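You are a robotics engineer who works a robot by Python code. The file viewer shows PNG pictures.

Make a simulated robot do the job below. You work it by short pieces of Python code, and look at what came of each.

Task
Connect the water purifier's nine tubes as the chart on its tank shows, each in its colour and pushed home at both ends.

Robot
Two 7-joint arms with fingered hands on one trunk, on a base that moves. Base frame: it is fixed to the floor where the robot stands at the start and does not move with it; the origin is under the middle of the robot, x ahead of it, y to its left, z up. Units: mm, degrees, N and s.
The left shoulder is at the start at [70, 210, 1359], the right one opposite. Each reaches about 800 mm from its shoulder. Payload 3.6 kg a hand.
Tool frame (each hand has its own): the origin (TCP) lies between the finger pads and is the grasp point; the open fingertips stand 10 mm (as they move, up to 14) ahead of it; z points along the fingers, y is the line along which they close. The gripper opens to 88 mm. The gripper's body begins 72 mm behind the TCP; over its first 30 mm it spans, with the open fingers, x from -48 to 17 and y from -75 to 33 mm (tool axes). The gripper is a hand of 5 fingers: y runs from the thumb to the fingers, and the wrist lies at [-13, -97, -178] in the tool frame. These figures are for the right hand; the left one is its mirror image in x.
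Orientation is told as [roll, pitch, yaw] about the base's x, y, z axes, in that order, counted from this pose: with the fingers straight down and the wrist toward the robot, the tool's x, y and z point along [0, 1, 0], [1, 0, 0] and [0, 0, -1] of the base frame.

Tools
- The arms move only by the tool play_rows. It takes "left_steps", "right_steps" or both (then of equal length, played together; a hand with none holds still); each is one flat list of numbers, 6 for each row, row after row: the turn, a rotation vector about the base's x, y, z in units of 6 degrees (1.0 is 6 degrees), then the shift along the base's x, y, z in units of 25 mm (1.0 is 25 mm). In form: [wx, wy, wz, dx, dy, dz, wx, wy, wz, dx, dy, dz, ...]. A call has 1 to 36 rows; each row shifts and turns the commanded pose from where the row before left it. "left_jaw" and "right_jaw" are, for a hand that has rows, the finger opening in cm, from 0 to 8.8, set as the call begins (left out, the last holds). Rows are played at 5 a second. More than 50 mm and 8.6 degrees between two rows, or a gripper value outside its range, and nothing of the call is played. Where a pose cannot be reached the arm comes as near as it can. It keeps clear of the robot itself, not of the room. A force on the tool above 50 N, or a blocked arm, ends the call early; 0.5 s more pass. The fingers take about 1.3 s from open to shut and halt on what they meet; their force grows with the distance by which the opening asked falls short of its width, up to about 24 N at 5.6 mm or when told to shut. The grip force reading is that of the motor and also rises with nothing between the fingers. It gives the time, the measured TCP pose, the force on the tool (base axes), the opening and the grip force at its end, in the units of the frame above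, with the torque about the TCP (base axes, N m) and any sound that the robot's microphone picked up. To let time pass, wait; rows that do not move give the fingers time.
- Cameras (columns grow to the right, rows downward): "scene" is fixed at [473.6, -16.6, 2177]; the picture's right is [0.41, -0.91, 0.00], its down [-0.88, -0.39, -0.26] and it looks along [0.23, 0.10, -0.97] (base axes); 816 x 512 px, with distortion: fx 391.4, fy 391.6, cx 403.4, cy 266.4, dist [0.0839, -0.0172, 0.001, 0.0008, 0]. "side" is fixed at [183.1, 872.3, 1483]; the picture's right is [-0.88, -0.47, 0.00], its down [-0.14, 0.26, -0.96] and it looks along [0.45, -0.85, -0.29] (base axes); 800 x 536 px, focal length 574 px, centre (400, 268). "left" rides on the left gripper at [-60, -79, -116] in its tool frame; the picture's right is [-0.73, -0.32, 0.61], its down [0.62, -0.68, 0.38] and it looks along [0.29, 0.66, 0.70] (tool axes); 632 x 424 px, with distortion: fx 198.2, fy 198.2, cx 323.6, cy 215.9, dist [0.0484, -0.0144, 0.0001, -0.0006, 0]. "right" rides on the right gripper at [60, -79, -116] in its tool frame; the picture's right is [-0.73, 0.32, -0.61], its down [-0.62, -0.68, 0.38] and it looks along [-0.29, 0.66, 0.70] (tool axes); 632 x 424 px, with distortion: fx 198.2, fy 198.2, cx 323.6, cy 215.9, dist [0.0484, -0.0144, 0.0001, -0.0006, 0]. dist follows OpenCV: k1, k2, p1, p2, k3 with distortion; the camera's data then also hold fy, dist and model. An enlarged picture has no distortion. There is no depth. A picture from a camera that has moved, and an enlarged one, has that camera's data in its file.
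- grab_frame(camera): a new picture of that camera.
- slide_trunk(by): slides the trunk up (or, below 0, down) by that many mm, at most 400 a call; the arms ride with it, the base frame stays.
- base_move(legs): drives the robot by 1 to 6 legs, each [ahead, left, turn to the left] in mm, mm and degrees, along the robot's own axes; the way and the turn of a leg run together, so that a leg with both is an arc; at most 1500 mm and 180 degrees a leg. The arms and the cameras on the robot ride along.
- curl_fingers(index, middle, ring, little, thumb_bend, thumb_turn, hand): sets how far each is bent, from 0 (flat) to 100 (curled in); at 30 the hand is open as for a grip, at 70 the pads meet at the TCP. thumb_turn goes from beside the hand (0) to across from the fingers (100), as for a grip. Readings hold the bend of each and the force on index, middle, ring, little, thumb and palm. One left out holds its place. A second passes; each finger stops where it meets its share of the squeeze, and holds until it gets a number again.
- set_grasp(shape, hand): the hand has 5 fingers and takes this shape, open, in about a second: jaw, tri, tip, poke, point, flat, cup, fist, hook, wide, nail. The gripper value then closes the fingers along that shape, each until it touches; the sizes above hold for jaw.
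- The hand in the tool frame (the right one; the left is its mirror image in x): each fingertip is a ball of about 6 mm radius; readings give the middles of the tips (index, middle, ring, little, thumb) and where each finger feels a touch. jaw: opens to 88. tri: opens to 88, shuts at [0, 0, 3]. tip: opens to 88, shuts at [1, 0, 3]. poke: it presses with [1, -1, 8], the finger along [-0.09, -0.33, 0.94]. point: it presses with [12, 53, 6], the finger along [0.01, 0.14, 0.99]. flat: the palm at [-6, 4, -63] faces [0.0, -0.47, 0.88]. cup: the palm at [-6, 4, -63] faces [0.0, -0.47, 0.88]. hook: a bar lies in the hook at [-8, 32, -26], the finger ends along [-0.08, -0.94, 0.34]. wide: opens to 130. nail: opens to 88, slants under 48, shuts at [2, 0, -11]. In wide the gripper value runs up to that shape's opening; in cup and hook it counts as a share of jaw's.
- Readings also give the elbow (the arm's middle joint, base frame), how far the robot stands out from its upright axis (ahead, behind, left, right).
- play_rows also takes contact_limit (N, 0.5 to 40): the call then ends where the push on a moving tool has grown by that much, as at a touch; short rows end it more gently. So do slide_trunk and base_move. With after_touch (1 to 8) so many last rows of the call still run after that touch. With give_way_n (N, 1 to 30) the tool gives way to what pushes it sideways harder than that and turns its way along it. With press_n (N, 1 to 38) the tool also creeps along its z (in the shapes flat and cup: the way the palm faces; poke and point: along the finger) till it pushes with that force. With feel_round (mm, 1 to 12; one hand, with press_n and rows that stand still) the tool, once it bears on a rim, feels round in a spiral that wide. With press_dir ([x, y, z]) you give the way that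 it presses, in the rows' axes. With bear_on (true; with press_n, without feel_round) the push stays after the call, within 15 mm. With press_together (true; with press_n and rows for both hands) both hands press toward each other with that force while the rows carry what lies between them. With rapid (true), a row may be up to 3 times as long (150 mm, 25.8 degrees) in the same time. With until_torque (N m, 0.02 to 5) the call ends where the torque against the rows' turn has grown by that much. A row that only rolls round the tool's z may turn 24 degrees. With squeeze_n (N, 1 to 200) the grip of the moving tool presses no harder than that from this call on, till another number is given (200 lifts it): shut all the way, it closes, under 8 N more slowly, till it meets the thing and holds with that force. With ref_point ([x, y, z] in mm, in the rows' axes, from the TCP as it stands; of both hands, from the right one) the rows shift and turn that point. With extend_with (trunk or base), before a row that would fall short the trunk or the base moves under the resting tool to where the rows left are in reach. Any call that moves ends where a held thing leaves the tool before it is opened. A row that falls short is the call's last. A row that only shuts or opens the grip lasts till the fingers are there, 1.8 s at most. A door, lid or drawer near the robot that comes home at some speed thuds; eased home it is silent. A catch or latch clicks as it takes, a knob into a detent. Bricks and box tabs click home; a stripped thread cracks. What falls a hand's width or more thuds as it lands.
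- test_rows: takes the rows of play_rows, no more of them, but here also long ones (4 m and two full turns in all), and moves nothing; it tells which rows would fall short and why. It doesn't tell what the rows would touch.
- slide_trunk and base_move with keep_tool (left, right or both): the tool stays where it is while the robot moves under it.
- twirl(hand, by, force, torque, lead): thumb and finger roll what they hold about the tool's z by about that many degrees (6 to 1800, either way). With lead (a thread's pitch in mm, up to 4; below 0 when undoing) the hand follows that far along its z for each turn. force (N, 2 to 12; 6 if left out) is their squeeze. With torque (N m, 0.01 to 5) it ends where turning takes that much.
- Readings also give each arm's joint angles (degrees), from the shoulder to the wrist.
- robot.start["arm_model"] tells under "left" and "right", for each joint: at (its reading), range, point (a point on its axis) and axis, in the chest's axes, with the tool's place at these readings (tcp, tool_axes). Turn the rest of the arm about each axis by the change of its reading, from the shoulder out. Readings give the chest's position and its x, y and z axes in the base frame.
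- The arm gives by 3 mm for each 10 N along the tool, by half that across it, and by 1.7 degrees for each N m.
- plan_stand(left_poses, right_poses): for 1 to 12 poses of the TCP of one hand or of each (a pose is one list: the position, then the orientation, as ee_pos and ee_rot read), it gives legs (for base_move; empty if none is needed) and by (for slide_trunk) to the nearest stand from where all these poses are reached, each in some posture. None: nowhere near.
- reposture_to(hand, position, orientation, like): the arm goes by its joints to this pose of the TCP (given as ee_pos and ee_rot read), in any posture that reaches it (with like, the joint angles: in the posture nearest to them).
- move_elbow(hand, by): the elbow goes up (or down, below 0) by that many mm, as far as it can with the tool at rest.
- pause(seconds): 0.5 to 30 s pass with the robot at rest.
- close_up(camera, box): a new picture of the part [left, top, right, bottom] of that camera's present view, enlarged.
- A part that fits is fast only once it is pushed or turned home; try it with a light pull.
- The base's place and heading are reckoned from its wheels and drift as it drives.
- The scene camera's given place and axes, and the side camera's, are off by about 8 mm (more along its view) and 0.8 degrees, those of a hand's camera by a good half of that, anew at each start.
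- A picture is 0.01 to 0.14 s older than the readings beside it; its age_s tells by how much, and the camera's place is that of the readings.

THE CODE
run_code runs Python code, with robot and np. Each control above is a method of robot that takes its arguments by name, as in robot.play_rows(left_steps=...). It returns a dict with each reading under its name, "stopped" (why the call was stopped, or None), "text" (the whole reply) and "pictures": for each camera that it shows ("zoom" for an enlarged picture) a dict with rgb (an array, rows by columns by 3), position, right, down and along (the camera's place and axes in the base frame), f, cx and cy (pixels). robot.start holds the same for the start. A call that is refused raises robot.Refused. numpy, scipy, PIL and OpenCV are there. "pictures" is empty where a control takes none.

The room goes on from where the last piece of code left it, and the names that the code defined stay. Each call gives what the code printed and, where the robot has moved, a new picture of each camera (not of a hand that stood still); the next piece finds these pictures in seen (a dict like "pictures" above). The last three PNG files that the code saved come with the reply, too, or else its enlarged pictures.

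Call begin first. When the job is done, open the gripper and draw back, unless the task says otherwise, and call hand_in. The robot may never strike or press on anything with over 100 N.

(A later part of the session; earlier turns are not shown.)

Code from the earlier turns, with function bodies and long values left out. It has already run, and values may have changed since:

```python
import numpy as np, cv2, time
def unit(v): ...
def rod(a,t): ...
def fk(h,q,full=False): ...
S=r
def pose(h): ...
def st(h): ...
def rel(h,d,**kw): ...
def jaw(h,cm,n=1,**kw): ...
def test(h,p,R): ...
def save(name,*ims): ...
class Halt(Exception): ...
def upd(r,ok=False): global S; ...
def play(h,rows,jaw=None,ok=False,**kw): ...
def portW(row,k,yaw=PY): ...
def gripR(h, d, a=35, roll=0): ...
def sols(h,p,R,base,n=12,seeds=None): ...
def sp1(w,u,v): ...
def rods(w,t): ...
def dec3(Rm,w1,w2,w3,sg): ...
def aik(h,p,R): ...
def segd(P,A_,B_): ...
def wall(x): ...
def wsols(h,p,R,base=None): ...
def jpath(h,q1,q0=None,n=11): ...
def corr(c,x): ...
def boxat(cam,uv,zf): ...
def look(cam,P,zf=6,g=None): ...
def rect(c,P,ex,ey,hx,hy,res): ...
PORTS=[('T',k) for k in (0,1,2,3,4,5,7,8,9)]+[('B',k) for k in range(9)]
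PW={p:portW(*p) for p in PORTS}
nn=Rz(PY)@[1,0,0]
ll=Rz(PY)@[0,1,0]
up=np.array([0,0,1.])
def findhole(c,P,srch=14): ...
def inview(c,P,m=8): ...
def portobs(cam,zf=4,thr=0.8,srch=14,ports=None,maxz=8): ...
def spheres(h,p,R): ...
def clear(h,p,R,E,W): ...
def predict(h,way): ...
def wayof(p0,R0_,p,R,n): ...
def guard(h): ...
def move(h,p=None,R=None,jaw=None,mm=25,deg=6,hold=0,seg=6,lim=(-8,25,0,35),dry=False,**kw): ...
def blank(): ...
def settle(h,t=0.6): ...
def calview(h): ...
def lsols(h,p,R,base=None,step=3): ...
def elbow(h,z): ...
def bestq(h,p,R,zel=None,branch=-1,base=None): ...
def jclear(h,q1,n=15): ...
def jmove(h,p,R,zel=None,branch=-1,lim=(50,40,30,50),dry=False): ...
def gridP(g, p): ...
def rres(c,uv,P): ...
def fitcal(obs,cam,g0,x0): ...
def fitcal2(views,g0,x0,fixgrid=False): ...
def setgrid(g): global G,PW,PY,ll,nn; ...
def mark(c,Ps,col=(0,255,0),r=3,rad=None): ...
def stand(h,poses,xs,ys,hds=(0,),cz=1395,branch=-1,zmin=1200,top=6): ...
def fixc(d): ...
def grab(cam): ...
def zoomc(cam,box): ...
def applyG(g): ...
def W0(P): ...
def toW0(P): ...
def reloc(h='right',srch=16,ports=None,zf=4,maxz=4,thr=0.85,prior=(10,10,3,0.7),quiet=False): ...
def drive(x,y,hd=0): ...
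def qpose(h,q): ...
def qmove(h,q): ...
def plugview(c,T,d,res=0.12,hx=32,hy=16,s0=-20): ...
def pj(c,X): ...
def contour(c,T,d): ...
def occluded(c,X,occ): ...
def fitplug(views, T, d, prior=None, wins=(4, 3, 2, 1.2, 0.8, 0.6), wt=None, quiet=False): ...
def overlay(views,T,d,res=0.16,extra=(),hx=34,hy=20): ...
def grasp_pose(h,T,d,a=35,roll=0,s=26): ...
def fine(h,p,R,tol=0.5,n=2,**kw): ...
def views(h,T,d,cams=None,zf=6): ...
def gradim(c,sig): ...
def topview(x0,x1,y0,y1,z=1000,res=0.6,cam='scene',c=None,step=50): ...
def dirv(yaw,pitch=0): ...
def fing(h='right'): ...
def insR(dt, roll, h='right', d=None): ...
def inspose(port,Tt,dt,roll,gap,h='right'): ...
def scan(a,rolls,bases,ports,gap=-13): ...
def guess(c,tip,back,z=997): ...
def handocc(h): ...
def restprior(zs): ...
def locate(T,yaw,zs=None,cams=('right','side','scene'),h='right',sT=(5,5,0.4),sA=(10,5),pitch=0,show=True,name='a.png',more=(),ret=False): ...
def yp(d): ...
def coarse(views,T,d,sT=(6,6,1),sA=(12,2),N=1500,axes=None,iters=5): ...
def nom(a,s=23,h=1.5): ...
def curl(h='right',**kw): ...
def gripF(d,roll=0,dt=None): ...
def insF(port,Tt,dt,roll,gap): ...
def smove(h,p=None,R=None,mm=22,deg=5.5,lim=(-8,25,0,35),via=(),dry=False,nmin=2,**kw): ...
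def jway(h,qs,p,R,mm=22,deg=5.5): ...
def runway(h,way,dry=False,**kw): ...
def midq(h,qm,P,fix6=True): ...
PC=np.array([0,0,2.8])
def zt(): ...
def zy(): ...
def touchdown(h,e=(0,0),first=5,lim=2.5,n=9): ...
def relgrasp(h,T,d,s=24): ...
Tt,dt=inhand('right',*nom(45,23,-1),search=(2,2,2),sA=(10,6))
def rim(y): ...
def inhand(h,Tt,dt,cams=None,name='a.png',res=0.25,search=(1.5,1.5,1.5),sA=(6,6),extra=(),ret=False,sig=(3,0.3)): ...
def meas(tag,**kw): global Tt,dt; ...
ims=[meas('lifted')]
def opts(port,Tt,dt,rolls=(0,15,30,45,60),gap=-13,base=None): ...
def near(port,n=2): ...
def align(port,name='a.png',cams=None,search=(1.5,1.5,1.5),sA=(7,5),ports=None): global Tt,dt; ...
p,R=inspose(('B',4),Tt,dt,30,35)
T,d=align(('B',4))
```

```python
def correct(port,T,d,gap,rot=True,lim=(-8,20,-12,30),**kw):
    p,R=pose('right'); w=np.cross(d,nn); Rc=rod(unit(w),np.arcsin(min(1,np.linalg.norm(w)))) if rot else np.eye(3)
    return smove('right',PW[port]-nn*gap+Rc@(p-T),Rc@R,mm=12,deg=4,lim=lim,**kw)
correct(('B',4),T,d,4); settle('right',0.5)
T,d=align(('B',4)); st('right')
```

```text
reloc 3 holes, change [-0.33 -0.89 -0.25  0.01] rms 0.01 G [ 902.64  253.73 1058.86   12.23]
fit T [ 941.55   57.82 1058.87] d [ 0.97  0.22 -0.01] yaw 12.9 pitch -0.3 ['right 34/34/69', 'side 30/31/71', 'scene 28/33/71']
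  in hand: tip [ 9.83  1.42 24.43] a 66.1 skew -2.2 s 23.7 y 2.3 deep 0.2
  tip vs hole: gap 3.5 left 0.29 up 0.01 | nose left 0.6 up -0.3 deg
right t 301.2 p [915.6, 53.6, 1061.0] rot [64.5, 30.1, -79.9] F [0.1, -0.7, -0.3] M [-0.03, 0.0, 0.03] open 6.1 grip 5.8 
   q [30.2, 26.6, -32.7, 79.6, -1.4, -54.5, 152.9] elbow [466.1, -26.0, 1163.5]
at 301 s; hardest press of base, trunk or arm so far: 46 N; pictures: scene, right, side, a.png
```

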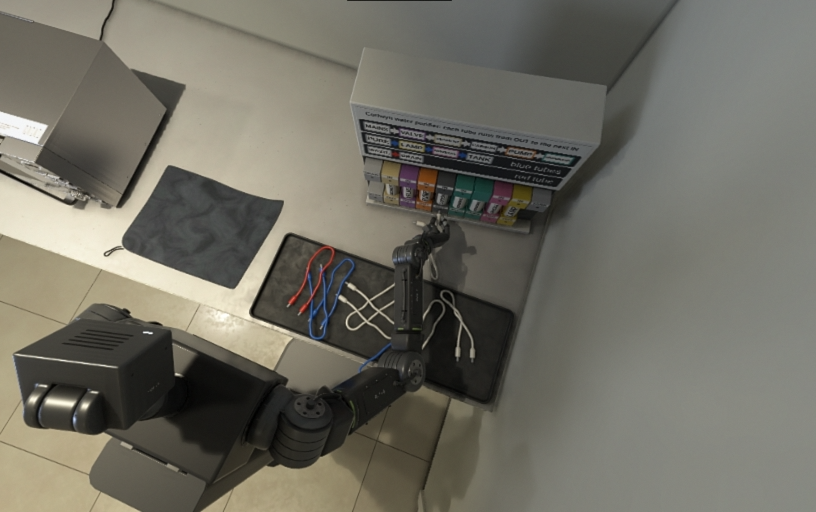

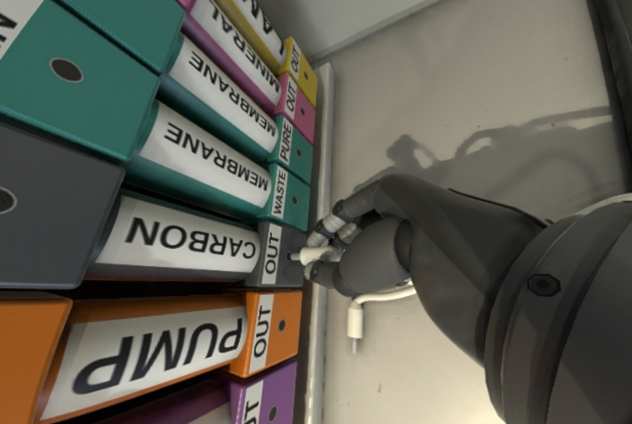

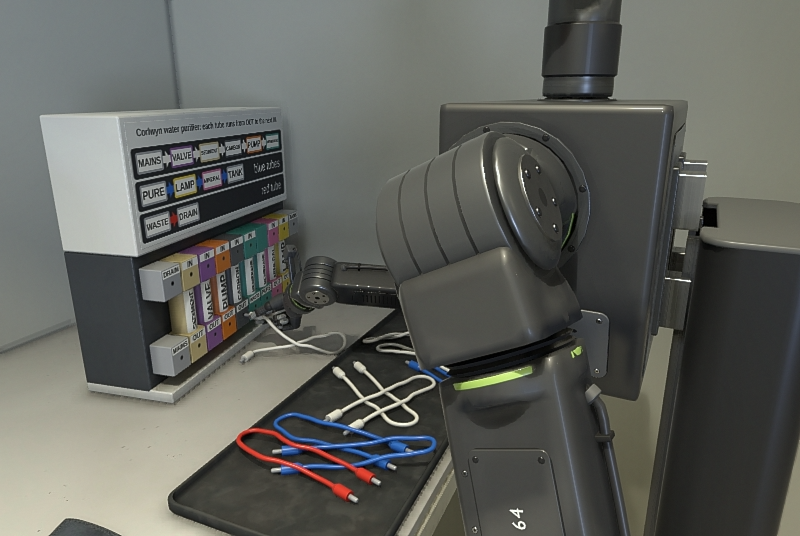

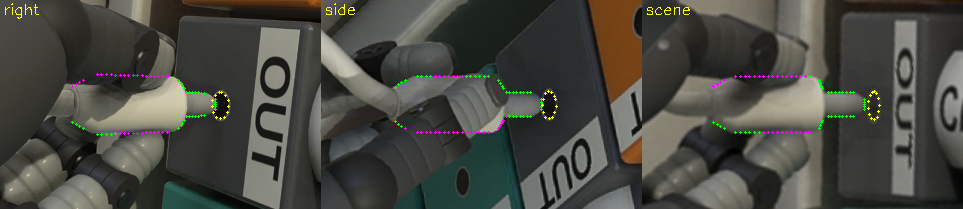

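```python
def occluded(c,X,occ):
    m=((X-G[:3])@nn>-0.4)&(X[:,2]>G[2]-25); C=c['position']; V=X-C; L=np.linalg.norm(V,axis=1); V=V/L[:,None]
    if len(occ):
        P=np.array([o[0] for o in occ])-C; r=np.array([o[1] for o in occ]); t=V@P.T; d2=(P*P).sum(1)[None]-t*t
        m|=((d2<r*r)&(t<L[:,None]+4)&(t>0)).any(1)
    return m
def FN(h='right'):
    F=np.array(S.get(h+'_mean force',S[h+'_wrist_force'])); return 'F(n,l,u) %s'%np.array([F@nn,F@ll,F[2]]).round(1)
p_start=pose('right')[0]; e=T-PW['B',4]
play('right',[[0,0,0,*((nn*2.5-ll*(e@ll))/25)]]+[[0,0,0,*(nn*1.5/25)]]*2+[[0]*6]*2,contact_limit=4,ok=True); print('adv %.1f'%((pose('right')[0]-p_start)@nn),FN()); 
for k in range(5):
    play('right',[[0,0,0,*(nn*2/25)]]+[[0]*6]*3,ok=True); print('adv %.1f'%((pose('right')[0]-p_start)@nn),FN(),S['right_finger forces'])
    if -np.array(S['right_mean force'])@nn>4: break
T,d=align(('B',4))
```

```text
adv 4.9 F(n,l,u) [ 0.1  0.6 -0.5]
adv 6.8 F(n,l,u) [-1.5 -0.1 -0.1] [3.5, 2.5, 0.1, 0.0, 5.7, 0.0]
adv 7.6 F(n,l,u) [-2.4  0.2 -0.3] [5.2, 3.9, 0.0, 0.1, 7.8, 0.0]
adv 9.1 F(n,l,u) [-4.4  0.2  0.3] [5.2, 4.2, 0.0, 0.0, 8.1, 0.0]
reloc 3 holes, change [0.71 0.   1.83 0.17] rms 0.03 G [ 903.35  253.73 1060.69   12.4 ]
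fit T [ 950.55   59.35 1060.64] d [ 0.96  0.27 -0.  ] yaw 15.8 pitch -0.2 ['right 29/30/69', 'side 28/28/71', 'scene 24/24/71']
  in hand: tip [11.87 -1.82 23.45] a 67.5 skew -4.8 s 23.7 y 0.2 deep 3.1
  tip vs hole: gap -4.3 left 0.02 up -0.05 | nose left 3.4 up -0.2 deg
at 305 s; hardest press of base, trunk or arm so far: 46 N; pictures: scene, right, side, a.png
```

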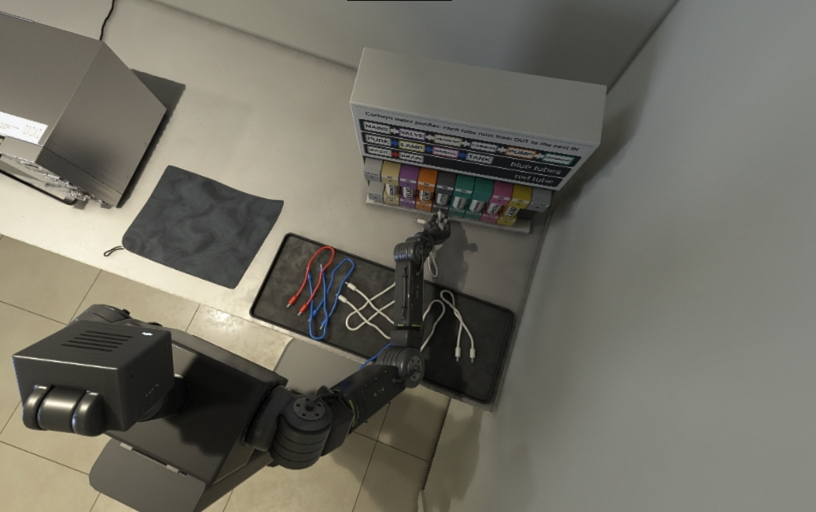

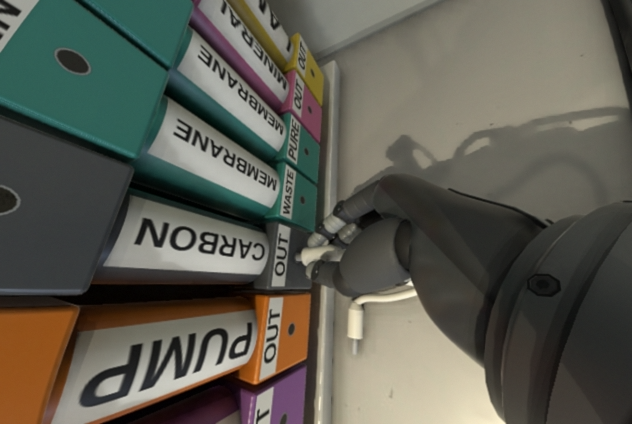

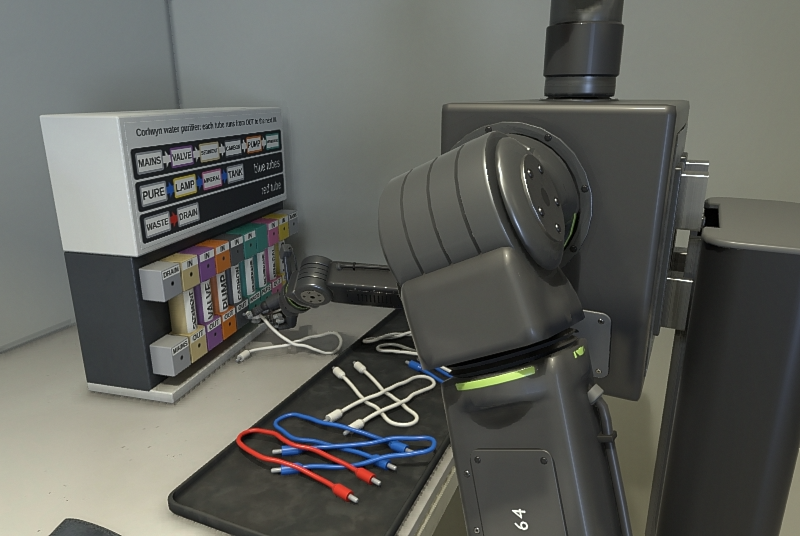

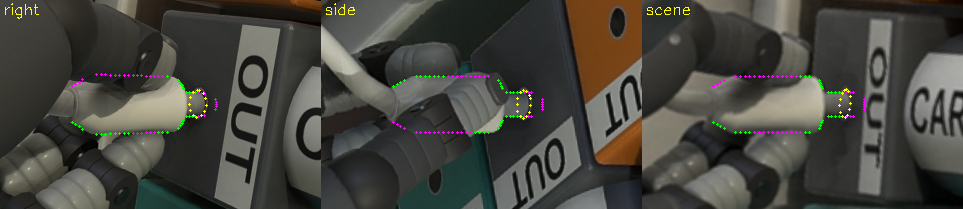

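```python
jaw('right',0,n=1,squeeze_n=18); fing()
for k in range(8):
    play('right',[[0,0,0,*(nn*2/25)]]+[[0]*6]*3,ok=True); print('adv %.1f'%((pose('right')[0]-p_start)@nn),FN(),S['right_finger forces'])
    if -np.array(S['right_mean force'])@nn>14: break
T,d=align(('B',4)); fing()
```

```text
tips [[7.9, 8.7, 3.2], [-4.6, 6.1, 1.8], [-2.2, -8.5, 1.4]] touch [[7.1, 5.6, 3.7], [-2.9, 4.5, 0.8], [0.5, -6.6, 2.3]] f [11.5, 12.4, 0.0, 0.0, 15.6, 0.0] open 4.4 grip 17.8 t 305.7
adv 9.0 F(n,l,u) [-6.7  0.  -1.2] [11.2, 13.9, 0.0, 0.0, 16.0, 0.1]
adv 10.3 F(n,l,u) [-8.7  0.2 -1.4] [11.2, 14.7, 0.1, 0.1, 16.2, 0.0]
adv 12.4 F(n,l,u) [-10.7   0.6  -2.4] [11.6, 15.7, 0.0, 0.0, 16.4, 0.1]
adv 12.9 F(n,l,u) [-14.3   0.3  -3.4] [11.9, 16.7, 0.1, 0.0, 16.5, 0.0]
reloc 3 holes, change [-0.43 -1.49 -1.43 -0.17] rms 0.03 G [ 902.92  252.24 1059.26   12.24]
fit T [ 951.53   58.49 1059.14] d [ 0.95  0.32 -0.06] yaw 18.4 pitch -3.4 ['right 15/15/67', 'side 17/17/71', 'scene 17/20/71']
  in hand: tip [10.35  1.07 20.85] a 71.7 skew -5.7 s 20.2 y 3.1 deep 4.2
  tip vs hole: gap -6.4 left 0.35 up -0.11 | nose left 6.2 up -3.4 deg
  tips [[7.9, 8.7, 3.2], [-4.6, 6.1, 1.8], [-3.0, -9.0, 2.4]] touch [[5.9, 6.5, 3.4], [-3.1, 4.1, 1.2], [-0.7, -6.7, 2.3]] f [11.9, 16.7, 0.1, 0.0, 16.5, 0.0] open 4.7 grip 18.4 t 309.3
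at 309 s; hardest press of base, trunk or arm so far: 46 N; pictures: scene, right, side, a.png
```

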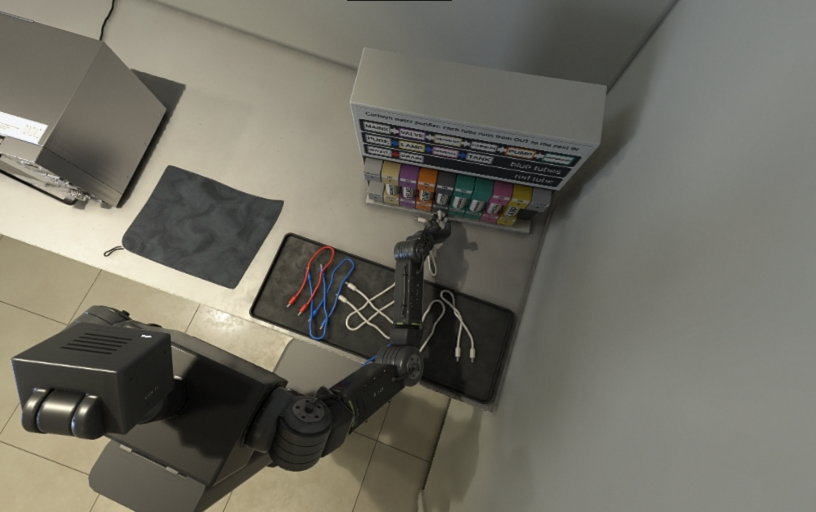

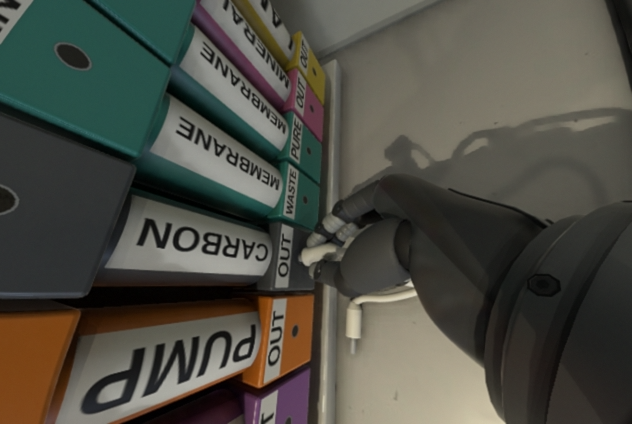

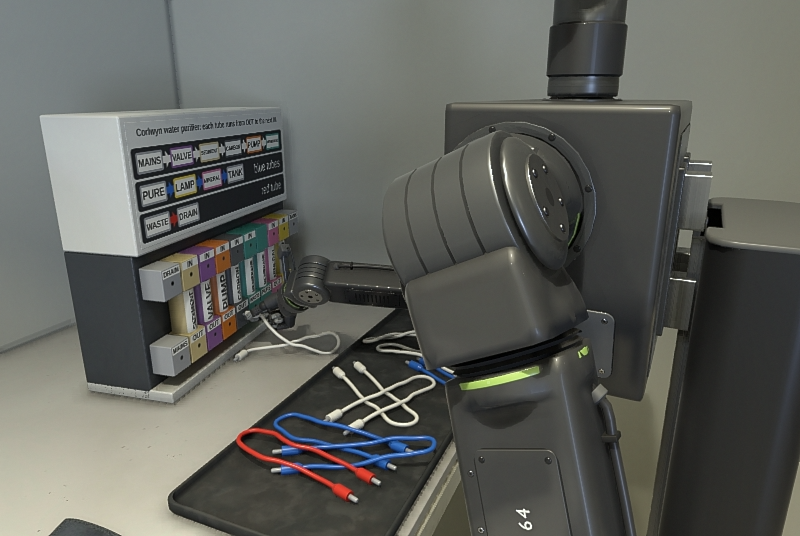

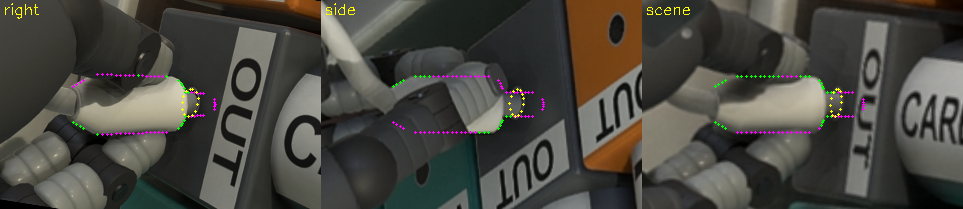

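```python
def step(n=0,l=0,u=0,hold=3):
    play('right',[[0,0,0,*((nn*n+ll*l+up*u)/25)]]+[[0]*6]*hold,ok=True); print('adv %.1f'%((pose('right')[0]-p_start)@nn),FN(),S['right_finger forces'],'M',S['right_moment'])
step(0,1.5,-2); step(0,1,-1)
T,d=align(('B',4)); fing()
```

```text
adv 13.3 F(n,l,u) [-13.2  -1.2  -1.5] [12.1, 13.1, 0.0, 0.1, 16.2, 0.0] M [-0.01, -0.03, -0.06]
adv 14.2 F(n,l,u) [-10.6  -2.6   0.1] [12.4, 11.5, 0.0, 0.1, 15.5, 0.0] M [-0.01, -0.04, -0.06]
reloc 3 holes, change [-0.09  1.24 -0.93  0.01] rms 0.03 G [ 902.83  253.48 1058.32   12.25]
fit T [ 953.32   59.92 1058.22] d [ 0.96  0.26 -0.  ] yaw 15.3 pitch -0.1 ['right 16/16/69', 'side 18/18/71', 'scene 17/17/71']
  in hand: tip [10.98 -0.17 21.41] a 67.4 skew -4.6 s 21.3 y 1.5 deep 3.0
  tip vs hole: gap -8.3 left 0.13 up -0.11 | nose left 3.0 up -0.1 deg
  tips [[7.9, 8.7, 3.2], [-4.6, 6.1, 1.8], [-3.0, -9.0, 2.4]] touch [[6.7, 6.3, 3.5], [-2.8, 4.0, 0.9], [-1.5, -5.8, 1.0]] f [12.4, 11.5, 0.0, 0.1, 15.5, 0.0] open 4.7 grip 18.2 t 311.1
at 311 s; hardest press of base, trunk or arm so far: 46 N; pictures: scene, side, a.png
```

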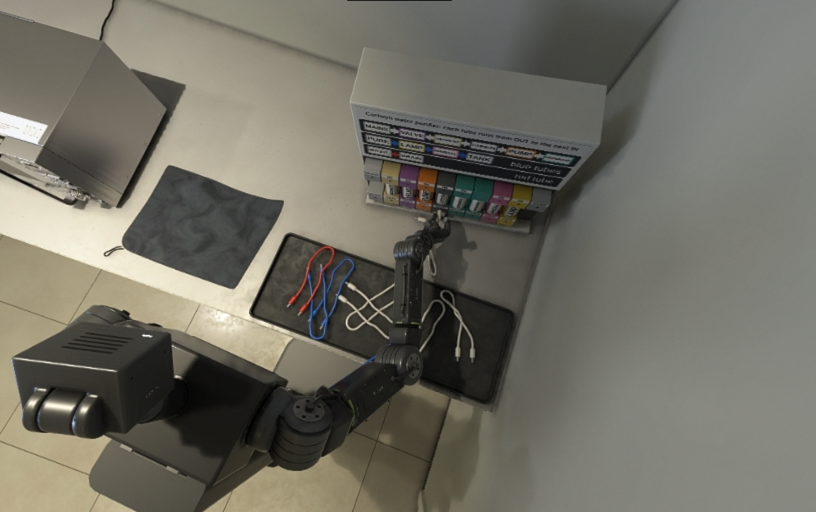

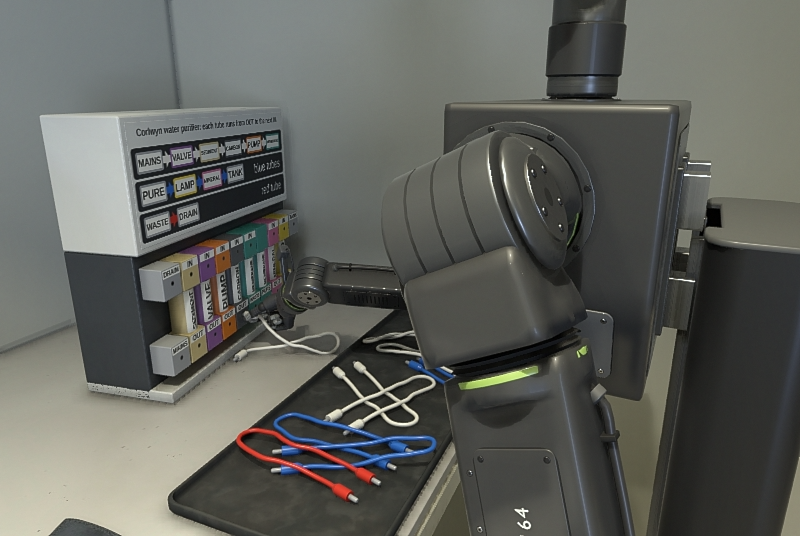

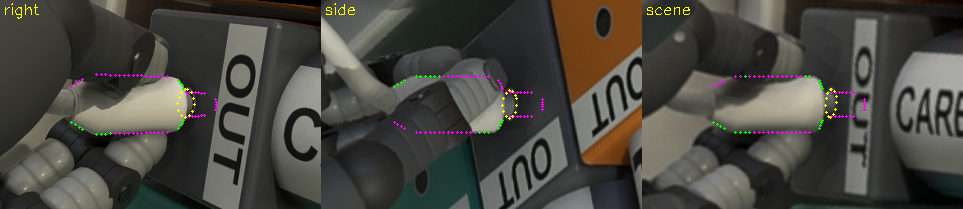

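```python
for k in range(7):
    F=np.array(S['right_mean force']); step(2,np.clip(F@ll*0.35,-1,1),np.clip(F[2]*0.45,-1,1))
    if -np.array(S['right_mean force'])@nn>19: break
T,d=align(('B',4)); fing()
```

```text
adv 14.6 F(n,l,u) [-11.8  -1.   -0.8] [11.6, 12.2, 0.0, 0.0, 16.3, 0.0] M [0.02, -0.03, -0.07]
adv 15.4 F(n,l,u) [-14.   -0.8  -0.7] [11.6, 12.3, 0.1, 0.0, 16.5, 0.1] M [0.01, -0.02, -0.07]
adv 17.2 F(n,l,u) [-14.   -0.7   0.2] [17.1, 10.2, 0.0, 0.0, 16.6, 0.1] M [0.0, 0.0, -0.15]
adv 17.5 F(n,l,u) [-17.9  -0.9  -1.2] [20.2, 10.7, 0.0, 0.0, 17.0, 0.0] M [0.01, 0.04, -0.16]
adv 18.0 F(n,l,u) [-20.2  -0.5  -0.9] [22.4, 10.5, 0.0, 0.1, 17.3, 0.0] M [0.01, -0.05, -0.21]
reloc 3 holes, change [ 0.28  0.38  0.56 -0.02] rms 0.02 G [ 903.11  253.86 1058.88   12.24]
fit T [ 956.34   61.08 1059.03] d [0.96 0.27 0.01] yaw 15.5 pitch 0.9 ['right 21/21/69', 'side 16/17/71', 'scene 15/15/71']
  in hand: tip [11.49 -3.03 20.42] a 66.8 skew -5.5 s 20.9 y -1.0 deep 3.6
  tip vs hole: gap -11.2 left 0.32 up 0.15 | nose left 3.2 up 0.9 deg
  tips [[6.6, 7.2, 1.8], [-6.1, 4.1, 1.3], [-4.6, -8.9, 2.5]] touch [[9.1, 5.2, 5.4], [-2.7, 2.4, 0.3], [-2.5, -7.3, 0.2]] f [22.4, 10.5, 0.0, 0.1, 17.3, 0.0] open 4.6 grip 17.3 t 315.7
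at 316 s; hardest press of base, trunk or arm so far: 46 N; pictures: scene, right, side, a.png
```

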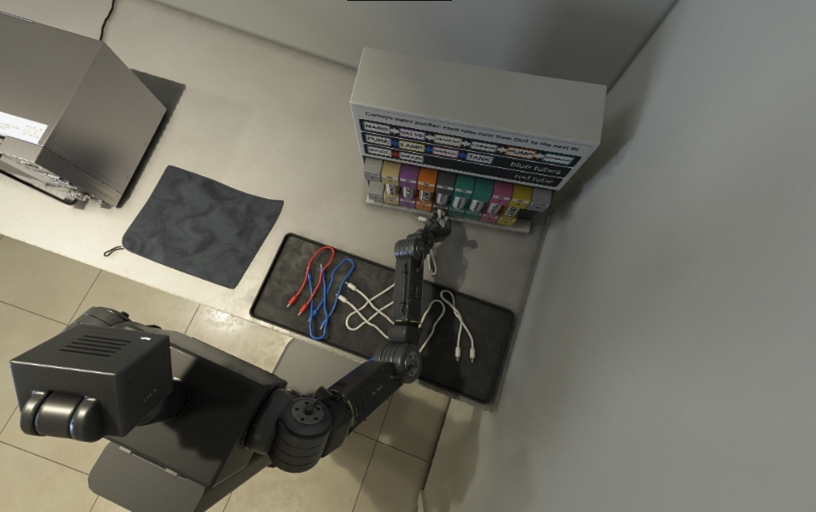

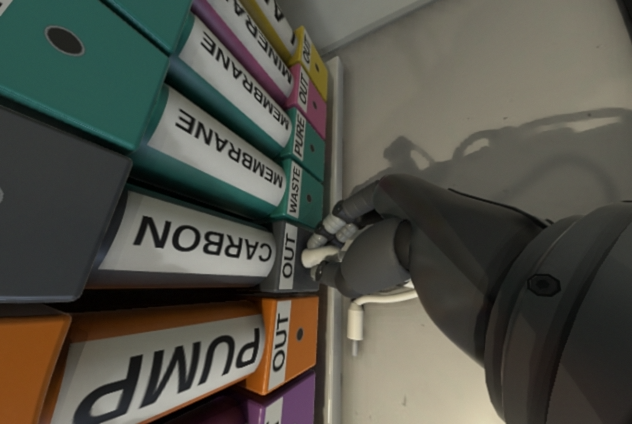

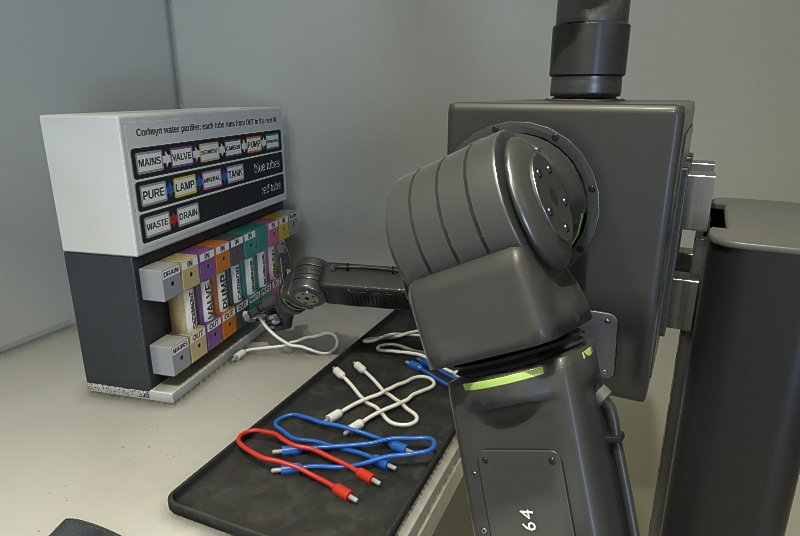

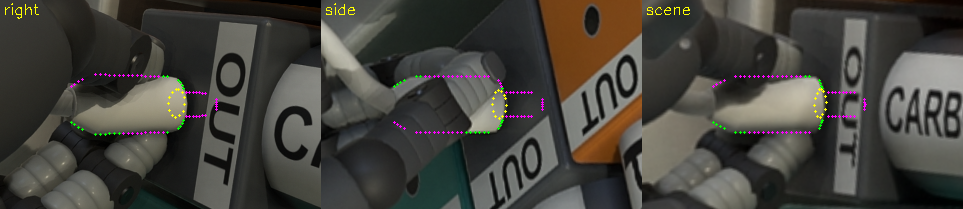

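```python
step(-7); 
for k in range(5):
    f=-np.array(S['right_mean force'])@nn
    if f<1.5: break
    step(-min(3,f*0.45))
jaw('right',2.0,n=3); step(-8,hold=2); fing()
p,R=pose('right'); Tt=R.T@(PW['B',4]+nn*11.2-p); dt=R.T@nn
T,d=align(('B',4))
z=look('side',PW['B',4]-nn*10,6); z2=look('scene',PW['B',4]-nn*10,6); save('b.png',z['rgb'][168:368,250:550].repeat(2,0).repeat(2,1),z2['rgb'][155:355,258:558].repeat(2,0).repeat(2,1))
```

```text
adv 17.3 F(n,l,u) [-9.1 -1.1  1.4] [14.5, 9.2, 0.0, 0.0, 15.7, 0.0] M [-0.03, -0.03, -0.1]
adv 17.2 F(n,l,u) [-4.5 -1.1  0.4] [12.2, 8.1, 0.0, 0.0, 14.2, 0.0] M [-0.05, -0.04, -0.12]
adv 17.8 F(n,l,u) [-0.7 -0.8  2.2] [10.4, 6.5, 0.1, 0.0, 13.4, 0.0] M [0.0, -0.02, -0.05]
adv 9.3 F(n,l,u) [-0.2  0.1 -0.2] [0.0, 0.0, 0.0, 0.0, 0.0, 0.0] M [0.0, 0.02, 0.02]
  tips [[8.0, 16.4, 3.0], [-6.7, 16.3, 3.5], [-0.4, -15.0, 1.7]] touch [] f [0.0, 0.0, 0.0, 0.0, 0.0, 0.0] open 20.9 grip 0.0 t 321.0
reloc 3 holes, change [-0.39  0.49  1.4   0.06] rms 0.02 G [ 902.72  254.35 1060.28   12.29]
fit T [ 956.25   61.5  1060.48] d [0.97 0.25 0.03] yaw 14.3 pitch 1.5 ['right 47/47/69', 'side 18/18/71', 'scene 44/46/73']
  in hand: tip [18.57 -2.51 26.8 ] a 65.5 skew -4.3 s 29.7 y -0.3 deep 6.9
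  tip vs hole: gap -11.2 left 0.17 up 0.19 | nose left 2.0 up 1.5 deg
at 321 s; hardest press of base, trunk or arm so far: 46 N; pictures: scene, right, side, a.png, b.png
```

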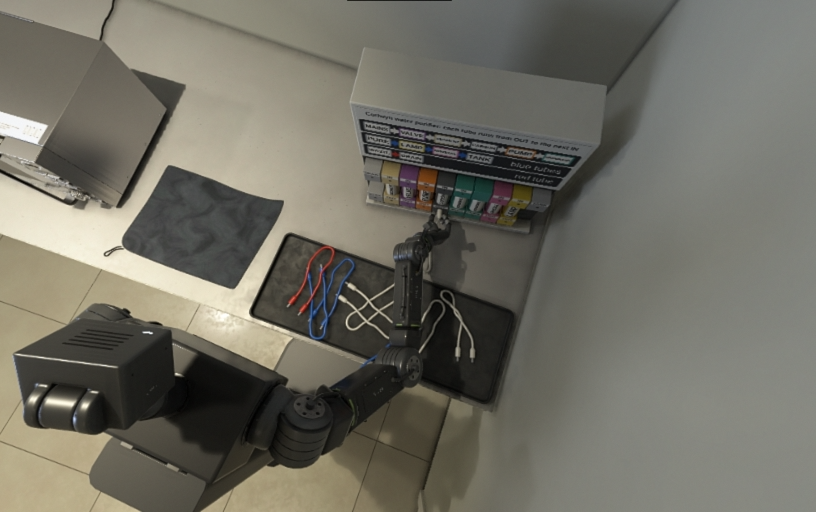

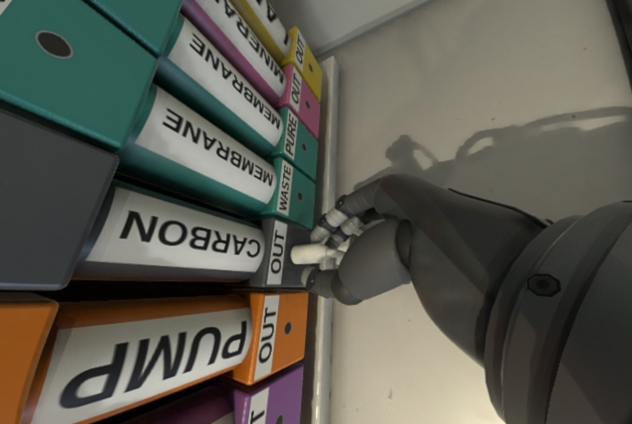

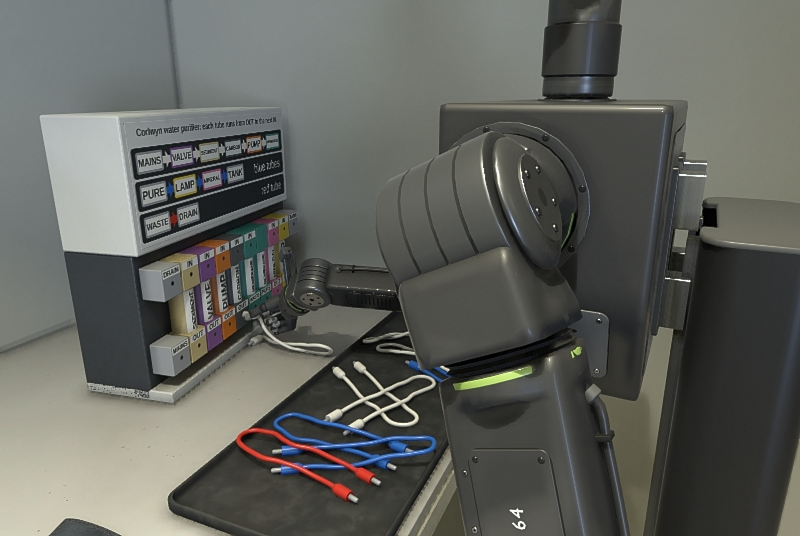

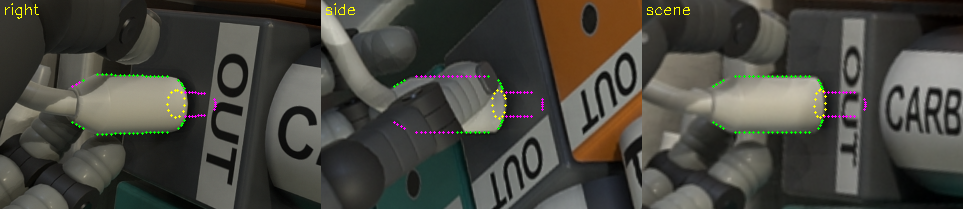

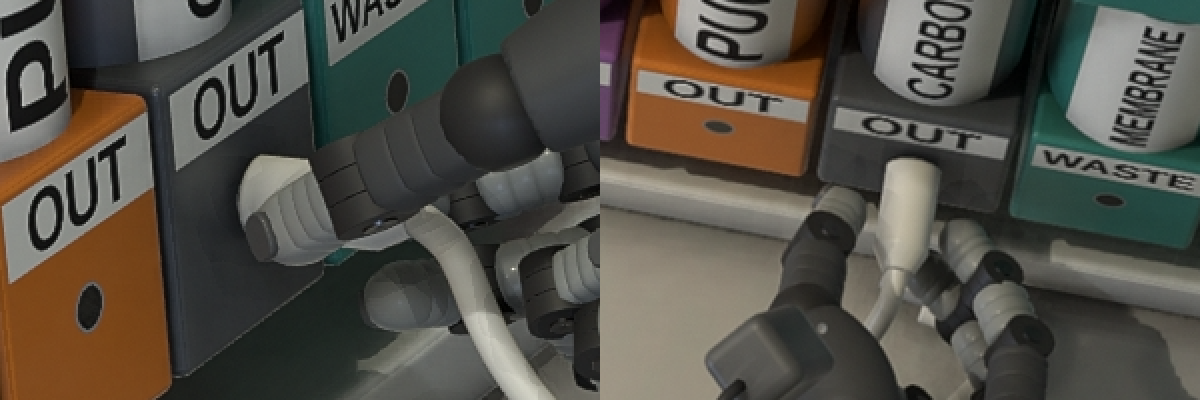

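```python
def centre(T,d,s,**kw):
    p,R=pose('right'); e=(T-d*s)-(p+R@PC); return play('right',[[0,0,0,*(e/2/25)]]*2,**kw)
centre(T,d,29); jaw('right',0,n=3,squeeze_n=22); fing(); p_start=pose('right')[0]; step(0)
for k in range(9):
    F=np.array(S['right_mean force']); step(3 if k<3 else 2,np.clip(F@ll*0.35,-1,1),np.clip(F[2]*0.45,-1,1))
    if -np.array(S['right_mean force'])@nn>22: break
p,R=pose('right'); Tt=R.T@(PW['B',4]+nn*12-p); dt=R.T@nn
T,d=align(('B',4)); fing()
```

```text
tips [[7.3, 5.3, 3.0], [-7.2, 9.2, 3.3], [-0.2, -11.1, 1.8]] touch [[4.1, 3.7, 3.8], [-5.9, 5.7, 2.4], [-1.2, -7.4, 3.3]] f [6.3, 6.9, 0.1, 0.0, 10.6, 0.0] open 7.8 grip 15.6 t 323.6
adv -0.3 F(n,l,u) [ 0.5 -0.4  1.5] [7.5, 9.3, 0.1, 0.0, 14.0, 0.1] M [0.02, -0.03, 0.0]
adv 0.1 F(n,l,u) [-2.9 -0.3  1.8] [7.6, 16.6, 0.0, 0.1, 18.6, 0.0] M [-0.01, -0.02, -0.04]
adv 1.7 F(n,l,u) [-7.   0.7  1.8] [8.3, 18.5, 0.1, 0.1, 20.0, 0.1] M [0.0, -0.02, -0.03]
  >> heard: snap
adv 2.6 F(n,l,u) [-9.8  0.8  0.7] [5.1, 17.5, 0.0, 0.0, 20.1, 0.1] M [0.02, -0.02, -0.02]
adv 3.6 F(n,l,u) [-11.5  -1.1   1.8] [14.5, 22.0, 0.0, 0.0, 19.3, 0.0] M [0.02, -0.04, -0.03]
adv 3.9 F(n,l,u) [-15.8   0.2  -0.1] [13.0, 22.3, 0.0, 0.0, 20.3, 0.0] M [0.01, -0.01, -0.08]
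adv 5.5 F(n,l,u) [-18.9   1.9  -1. ] [0.1, 18.3, 0.0, 0.0, 23.2, 0.0] M [0.01, 0.12, 0.04]
adv 7.1 F(n,l,u) [-20.5   4.5   0.4] [0.0, 18.2, 0.0, 0.0, 24.1, 0.1] M [0.0, 0.16, 0.04]
adv 7.2 F(n,l,u) [-22.9   3.7   0.6] [0.0, 18.4, 0.0, 0.1, 24.3, 0.0] M [0.02, 0.14, -0.04]
reloc 3 holes, change [ 0.36 -1.04 -0.63 -0.07] rms 0.03 G [ 903.08  253.31 1059.65   12.23]
fit T [ 957.14   62.04 1060.39] d [0.96 0.26 0.02] yaw 15.1 pitch 0.9 ['right 0/3/69', 'side 33/33/71', 'scene 7/7/71']
  in hand: tip [ 5.06  2.29 25.24] a 66.0 skew -4.9 s 22.3 y 4.2 deep -4.5
  tip vs hole: gap -12.3 left 1.62 up 0.73 | nose left 2.9 up 0.9 deg
  tips [[7.0, -3.3, -1.5], [-8.4, 14.1, 3.4], [-2.6, -5.3, 0.1]] touch [[-6.5, 10.6, 4.7], [-3.0, -3.8, 0.7]] f [0.0, 18.4, 0.0, 0.1, 24.3, 0.0] open 4.4 grip 22.0 t 332.3
at 332 s; hardest press of base, trunk or arm so far: 46 N; pictures: scene, right, side, a.png
```

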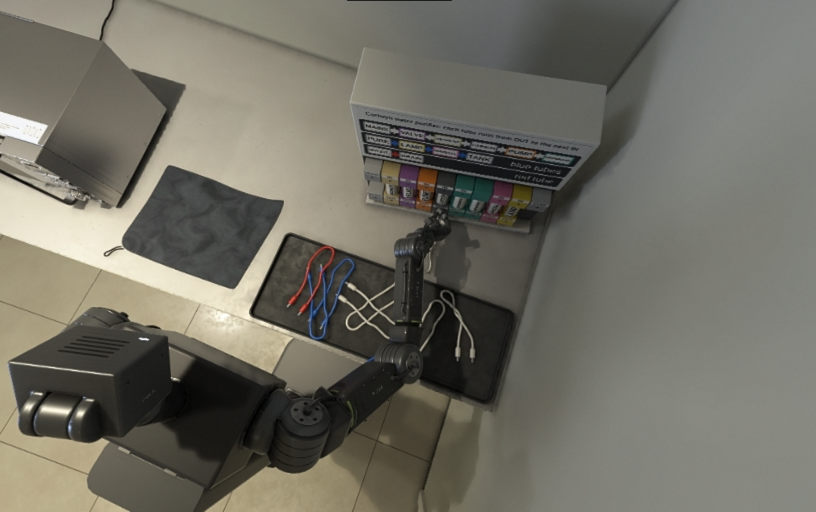

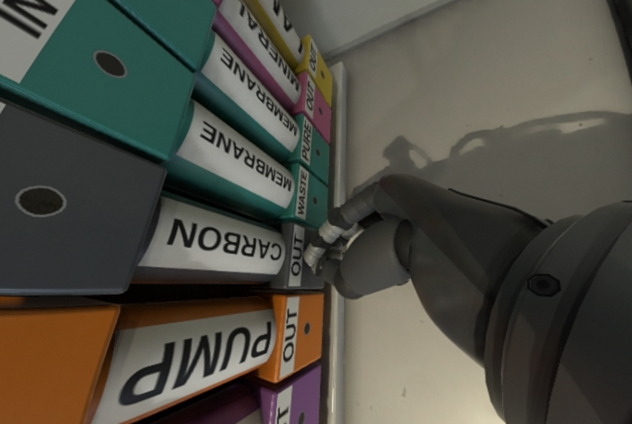

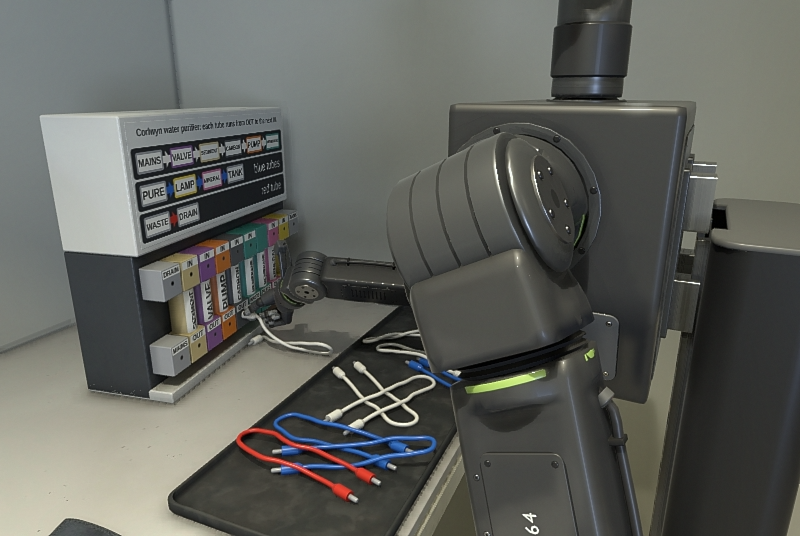

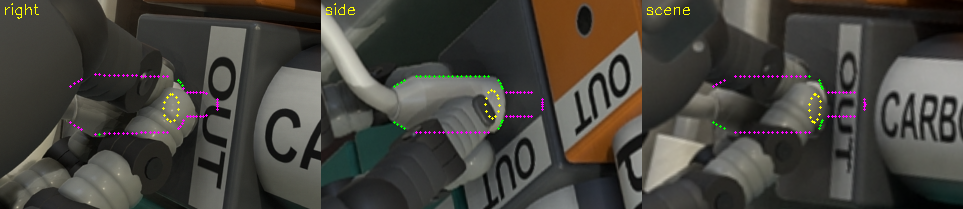

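```python
def unload():
    for k in range(6):
        f=-np.array(S['right_mean force'])@nn
        if f<2: break
        step(-min(8,f*0.45),hold=2)
unload(); jaw('right',2.2,n=3); 
p,R=pose('right'); smove('right',p-nn*25+[0,0,8],lim=(-8,20,-12,30)); smove('right',p-nn*50+[0,0,50],lim=(-8,20,-12,30)); settle('right',1)
reloc(srch=6,maxz=3)
def fixcheck():
    for cam in ('side','scene'):
        o=portobs(cam,srch=5,maxz=2,thr=0.9); e=np.array([x['P']-PW[x['port']] for x in o])
        if len(o): print(cam,len(o),'holes off (left,up)',np.median(e@ll).round(2),np.median(e[:,2]).round(2))
fixcheck()
def depth(port,cams=('right','side','scene'),name='a.png'):
    T=PW[port]+nn*12.5; v=views('right',T,nn,cams)
    T,d=fitplug(v,T,nn,lambda T_,d_: np.r_[((T_-d_*12-PW[port])@ll)/0.4,(T_-d_*12-PW[port])[2]/0.4,(d_-nn)/0.06],wins=(2,1.2,0.8,0.6))
    print(port,'depth %.2f'%((T-PW[port])@nn)); im=overlay(v,T,d,res=0.2,hx=35,hy=20)
    if name: save(name,im)
    return im
depth(('B',4))
z=look('side',[860,60,1020],3.5); save('b.png',z,topview(720,960,-80,220,z=1000,res=0.45))
```

```text
adv 6.9 F(n,l,u) [-11.6   2.4   3. ] [0.0, 14.8, 0.0, 0.1, 22.4, 0.0] M [-0.02, 0.06, -0.05]
adv 5.1 F(n,l,u) [-3.8  2.1  3.3] [0.1, 13.4, 0.0, 0.0, 21.3, 0.0] M [-0.02, 0.01, -0.01]
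adv 4.5 F(n,l,u) [-0.4  2.3  1.9] [0.0, 13.0, 0.0, 0.1, 20.7, 0.0] M [-0.02, 0.01, -0.01]
  off target by 3.4 mm 0.0 deg [ 2.33  2.09 -1.3 ]
reloc 3 holes, change [-0.1   0.7  -0.37  0.04] rms 0.01 G [ 902.98  254.01 1059.28   12.27]
side 13 holes off (left,up) -0.04 0.03
scene 16 holes off (left,up) 0.01 0.06
fit T [ 957.95   61.37 1059.51] d [0.97 0.23 0.03] yaw 13.5 pitch 1.7 ['right 37/38/67', 'side 46/46/71', 'scene 44/44/73']
('B', 4) depth 12.77
at 340 s; hardest press of base, trunk or arm so far: 46 N; pictures: scene, right, side, a.png, b.png
```

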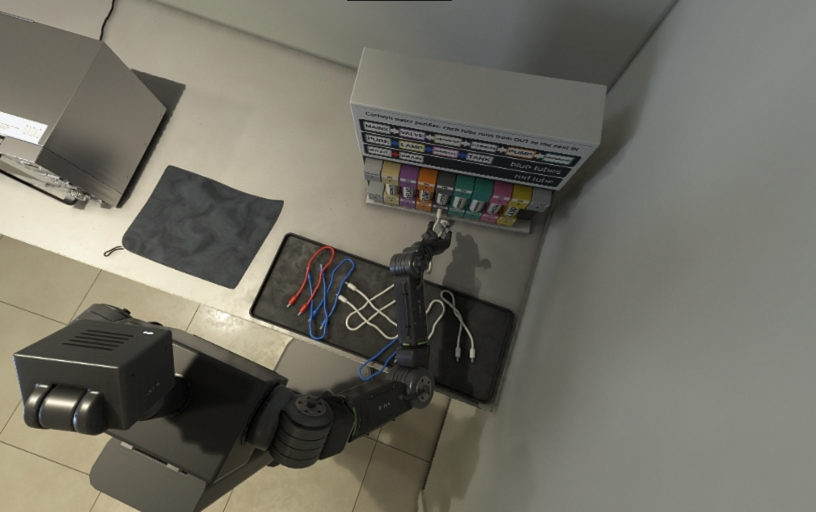

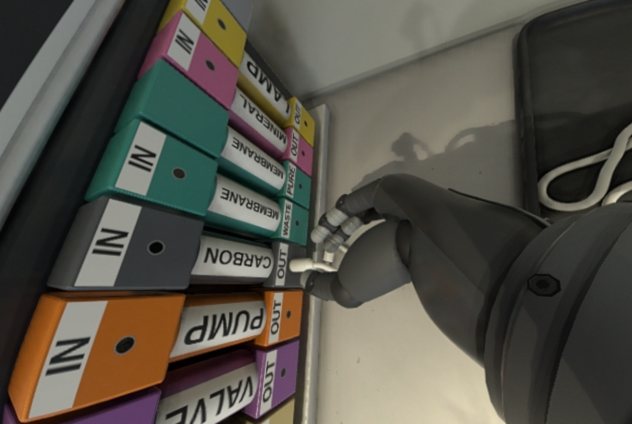

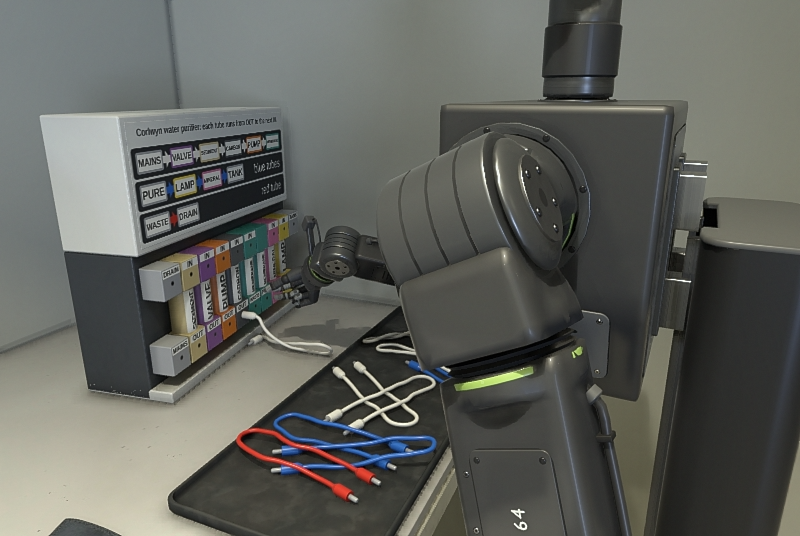

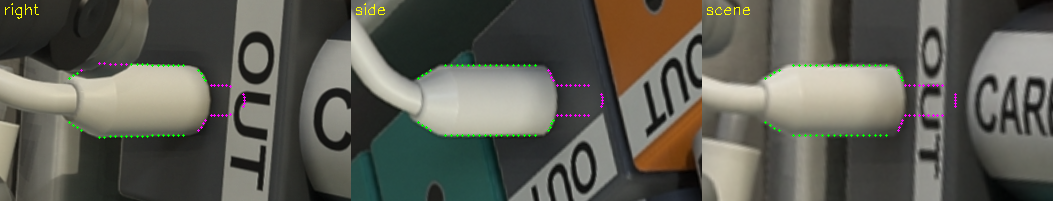

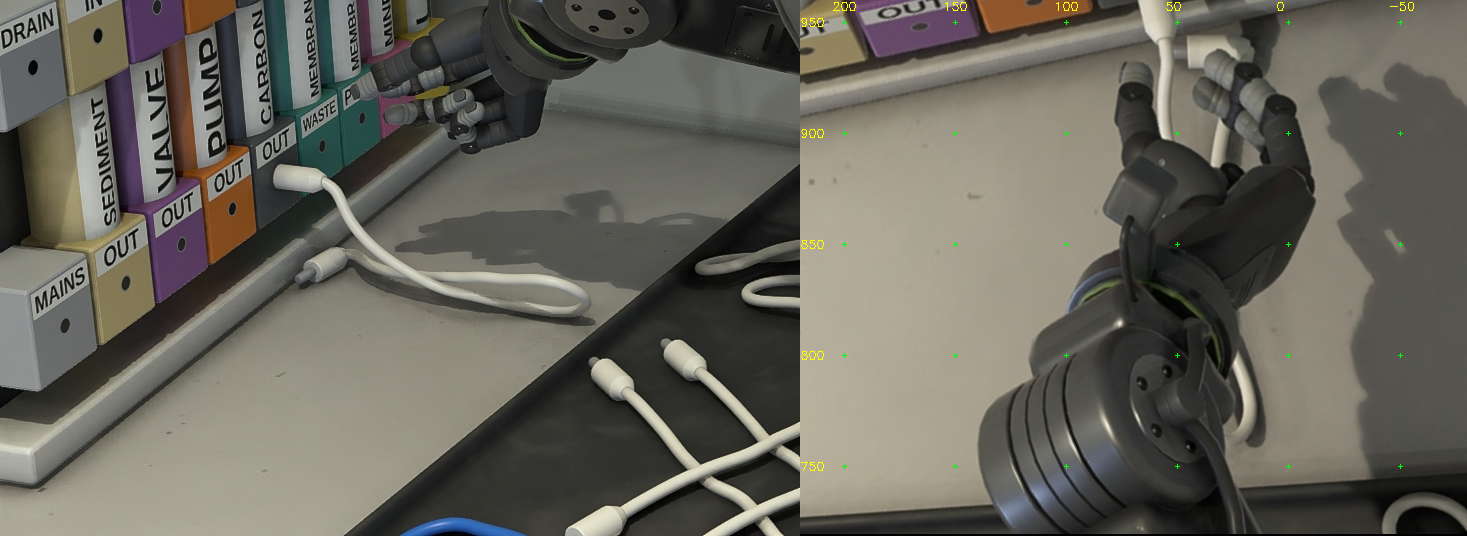

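```python
smove('right',[800,190,1130],gripR('right',dirv(70),15,0)); settle('right'); st('right'); reloc(srch=6,maxz=2)
a=topview(720,980,-80,160,z=995,res=0.4,step=20)
p,R=pose('right'); cp=p+R@[60,-79,-116]; z=look('side',cp,6); 
b=rect(z,cp,unit(np.cross(z['down'],unit(cp-z['position']))),unit(np.cross(unit(cp-z['position']),z['right'])),50,50,0.25).copy(); cv2.circle(b,(200,200),80,(0,255,0),1); cv2.circle(b,(200,200),2,(0,255,0),1)
save('a.png',a,b)
# tank face: compare the chart seen by two cameras on trial planes
za=zoomc('side',[110,100,320,250]); zb=zoomc('scene',[345,95,585,245]); best=[]
for off in np.arange(24,48,1.0):
    c0=PW['T',3]+nn*off+[0,0,150]; A=rect(za,c0,-ll,-up,150,50,1).mean(2); B=rect(zb,c0,-ll,-up,150,50,1).mean(2); best.append((np.corrcoef(A.ravel(),B.ravel())[0,1],off))
print(sorted(best)[-3:])
```

```text
right t 344.6 p [801.2, 190.6, 1132.3] rot [15.4, 0.0, -19.8] F [-0.6, -0.5, -0.1] M [0.01, 0.04, -0.01] open 23.3 grip 0.0 
   q [60.9, 40.2, -71.5, 107.2, 33.2, -77.2, 89.6] elbow [528.9, -76.9, 1287.3]
reloc 6 holes, change [0.06 0.19 0.19 0.07] rms 0.05 G [ 903.04  254.2  1059.47   12.34]
[(np.float64(0.6089153396598578), np.float64(28.0)), (np.float64(0.7304765568600222), np.float64(30.0)), (np.float64(0.9601071868759452), np.float64(29.0))]
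at 345 s; hardest press of base, trunk or arm so far: 46 N; pictures: scene, right, side, a.png
```

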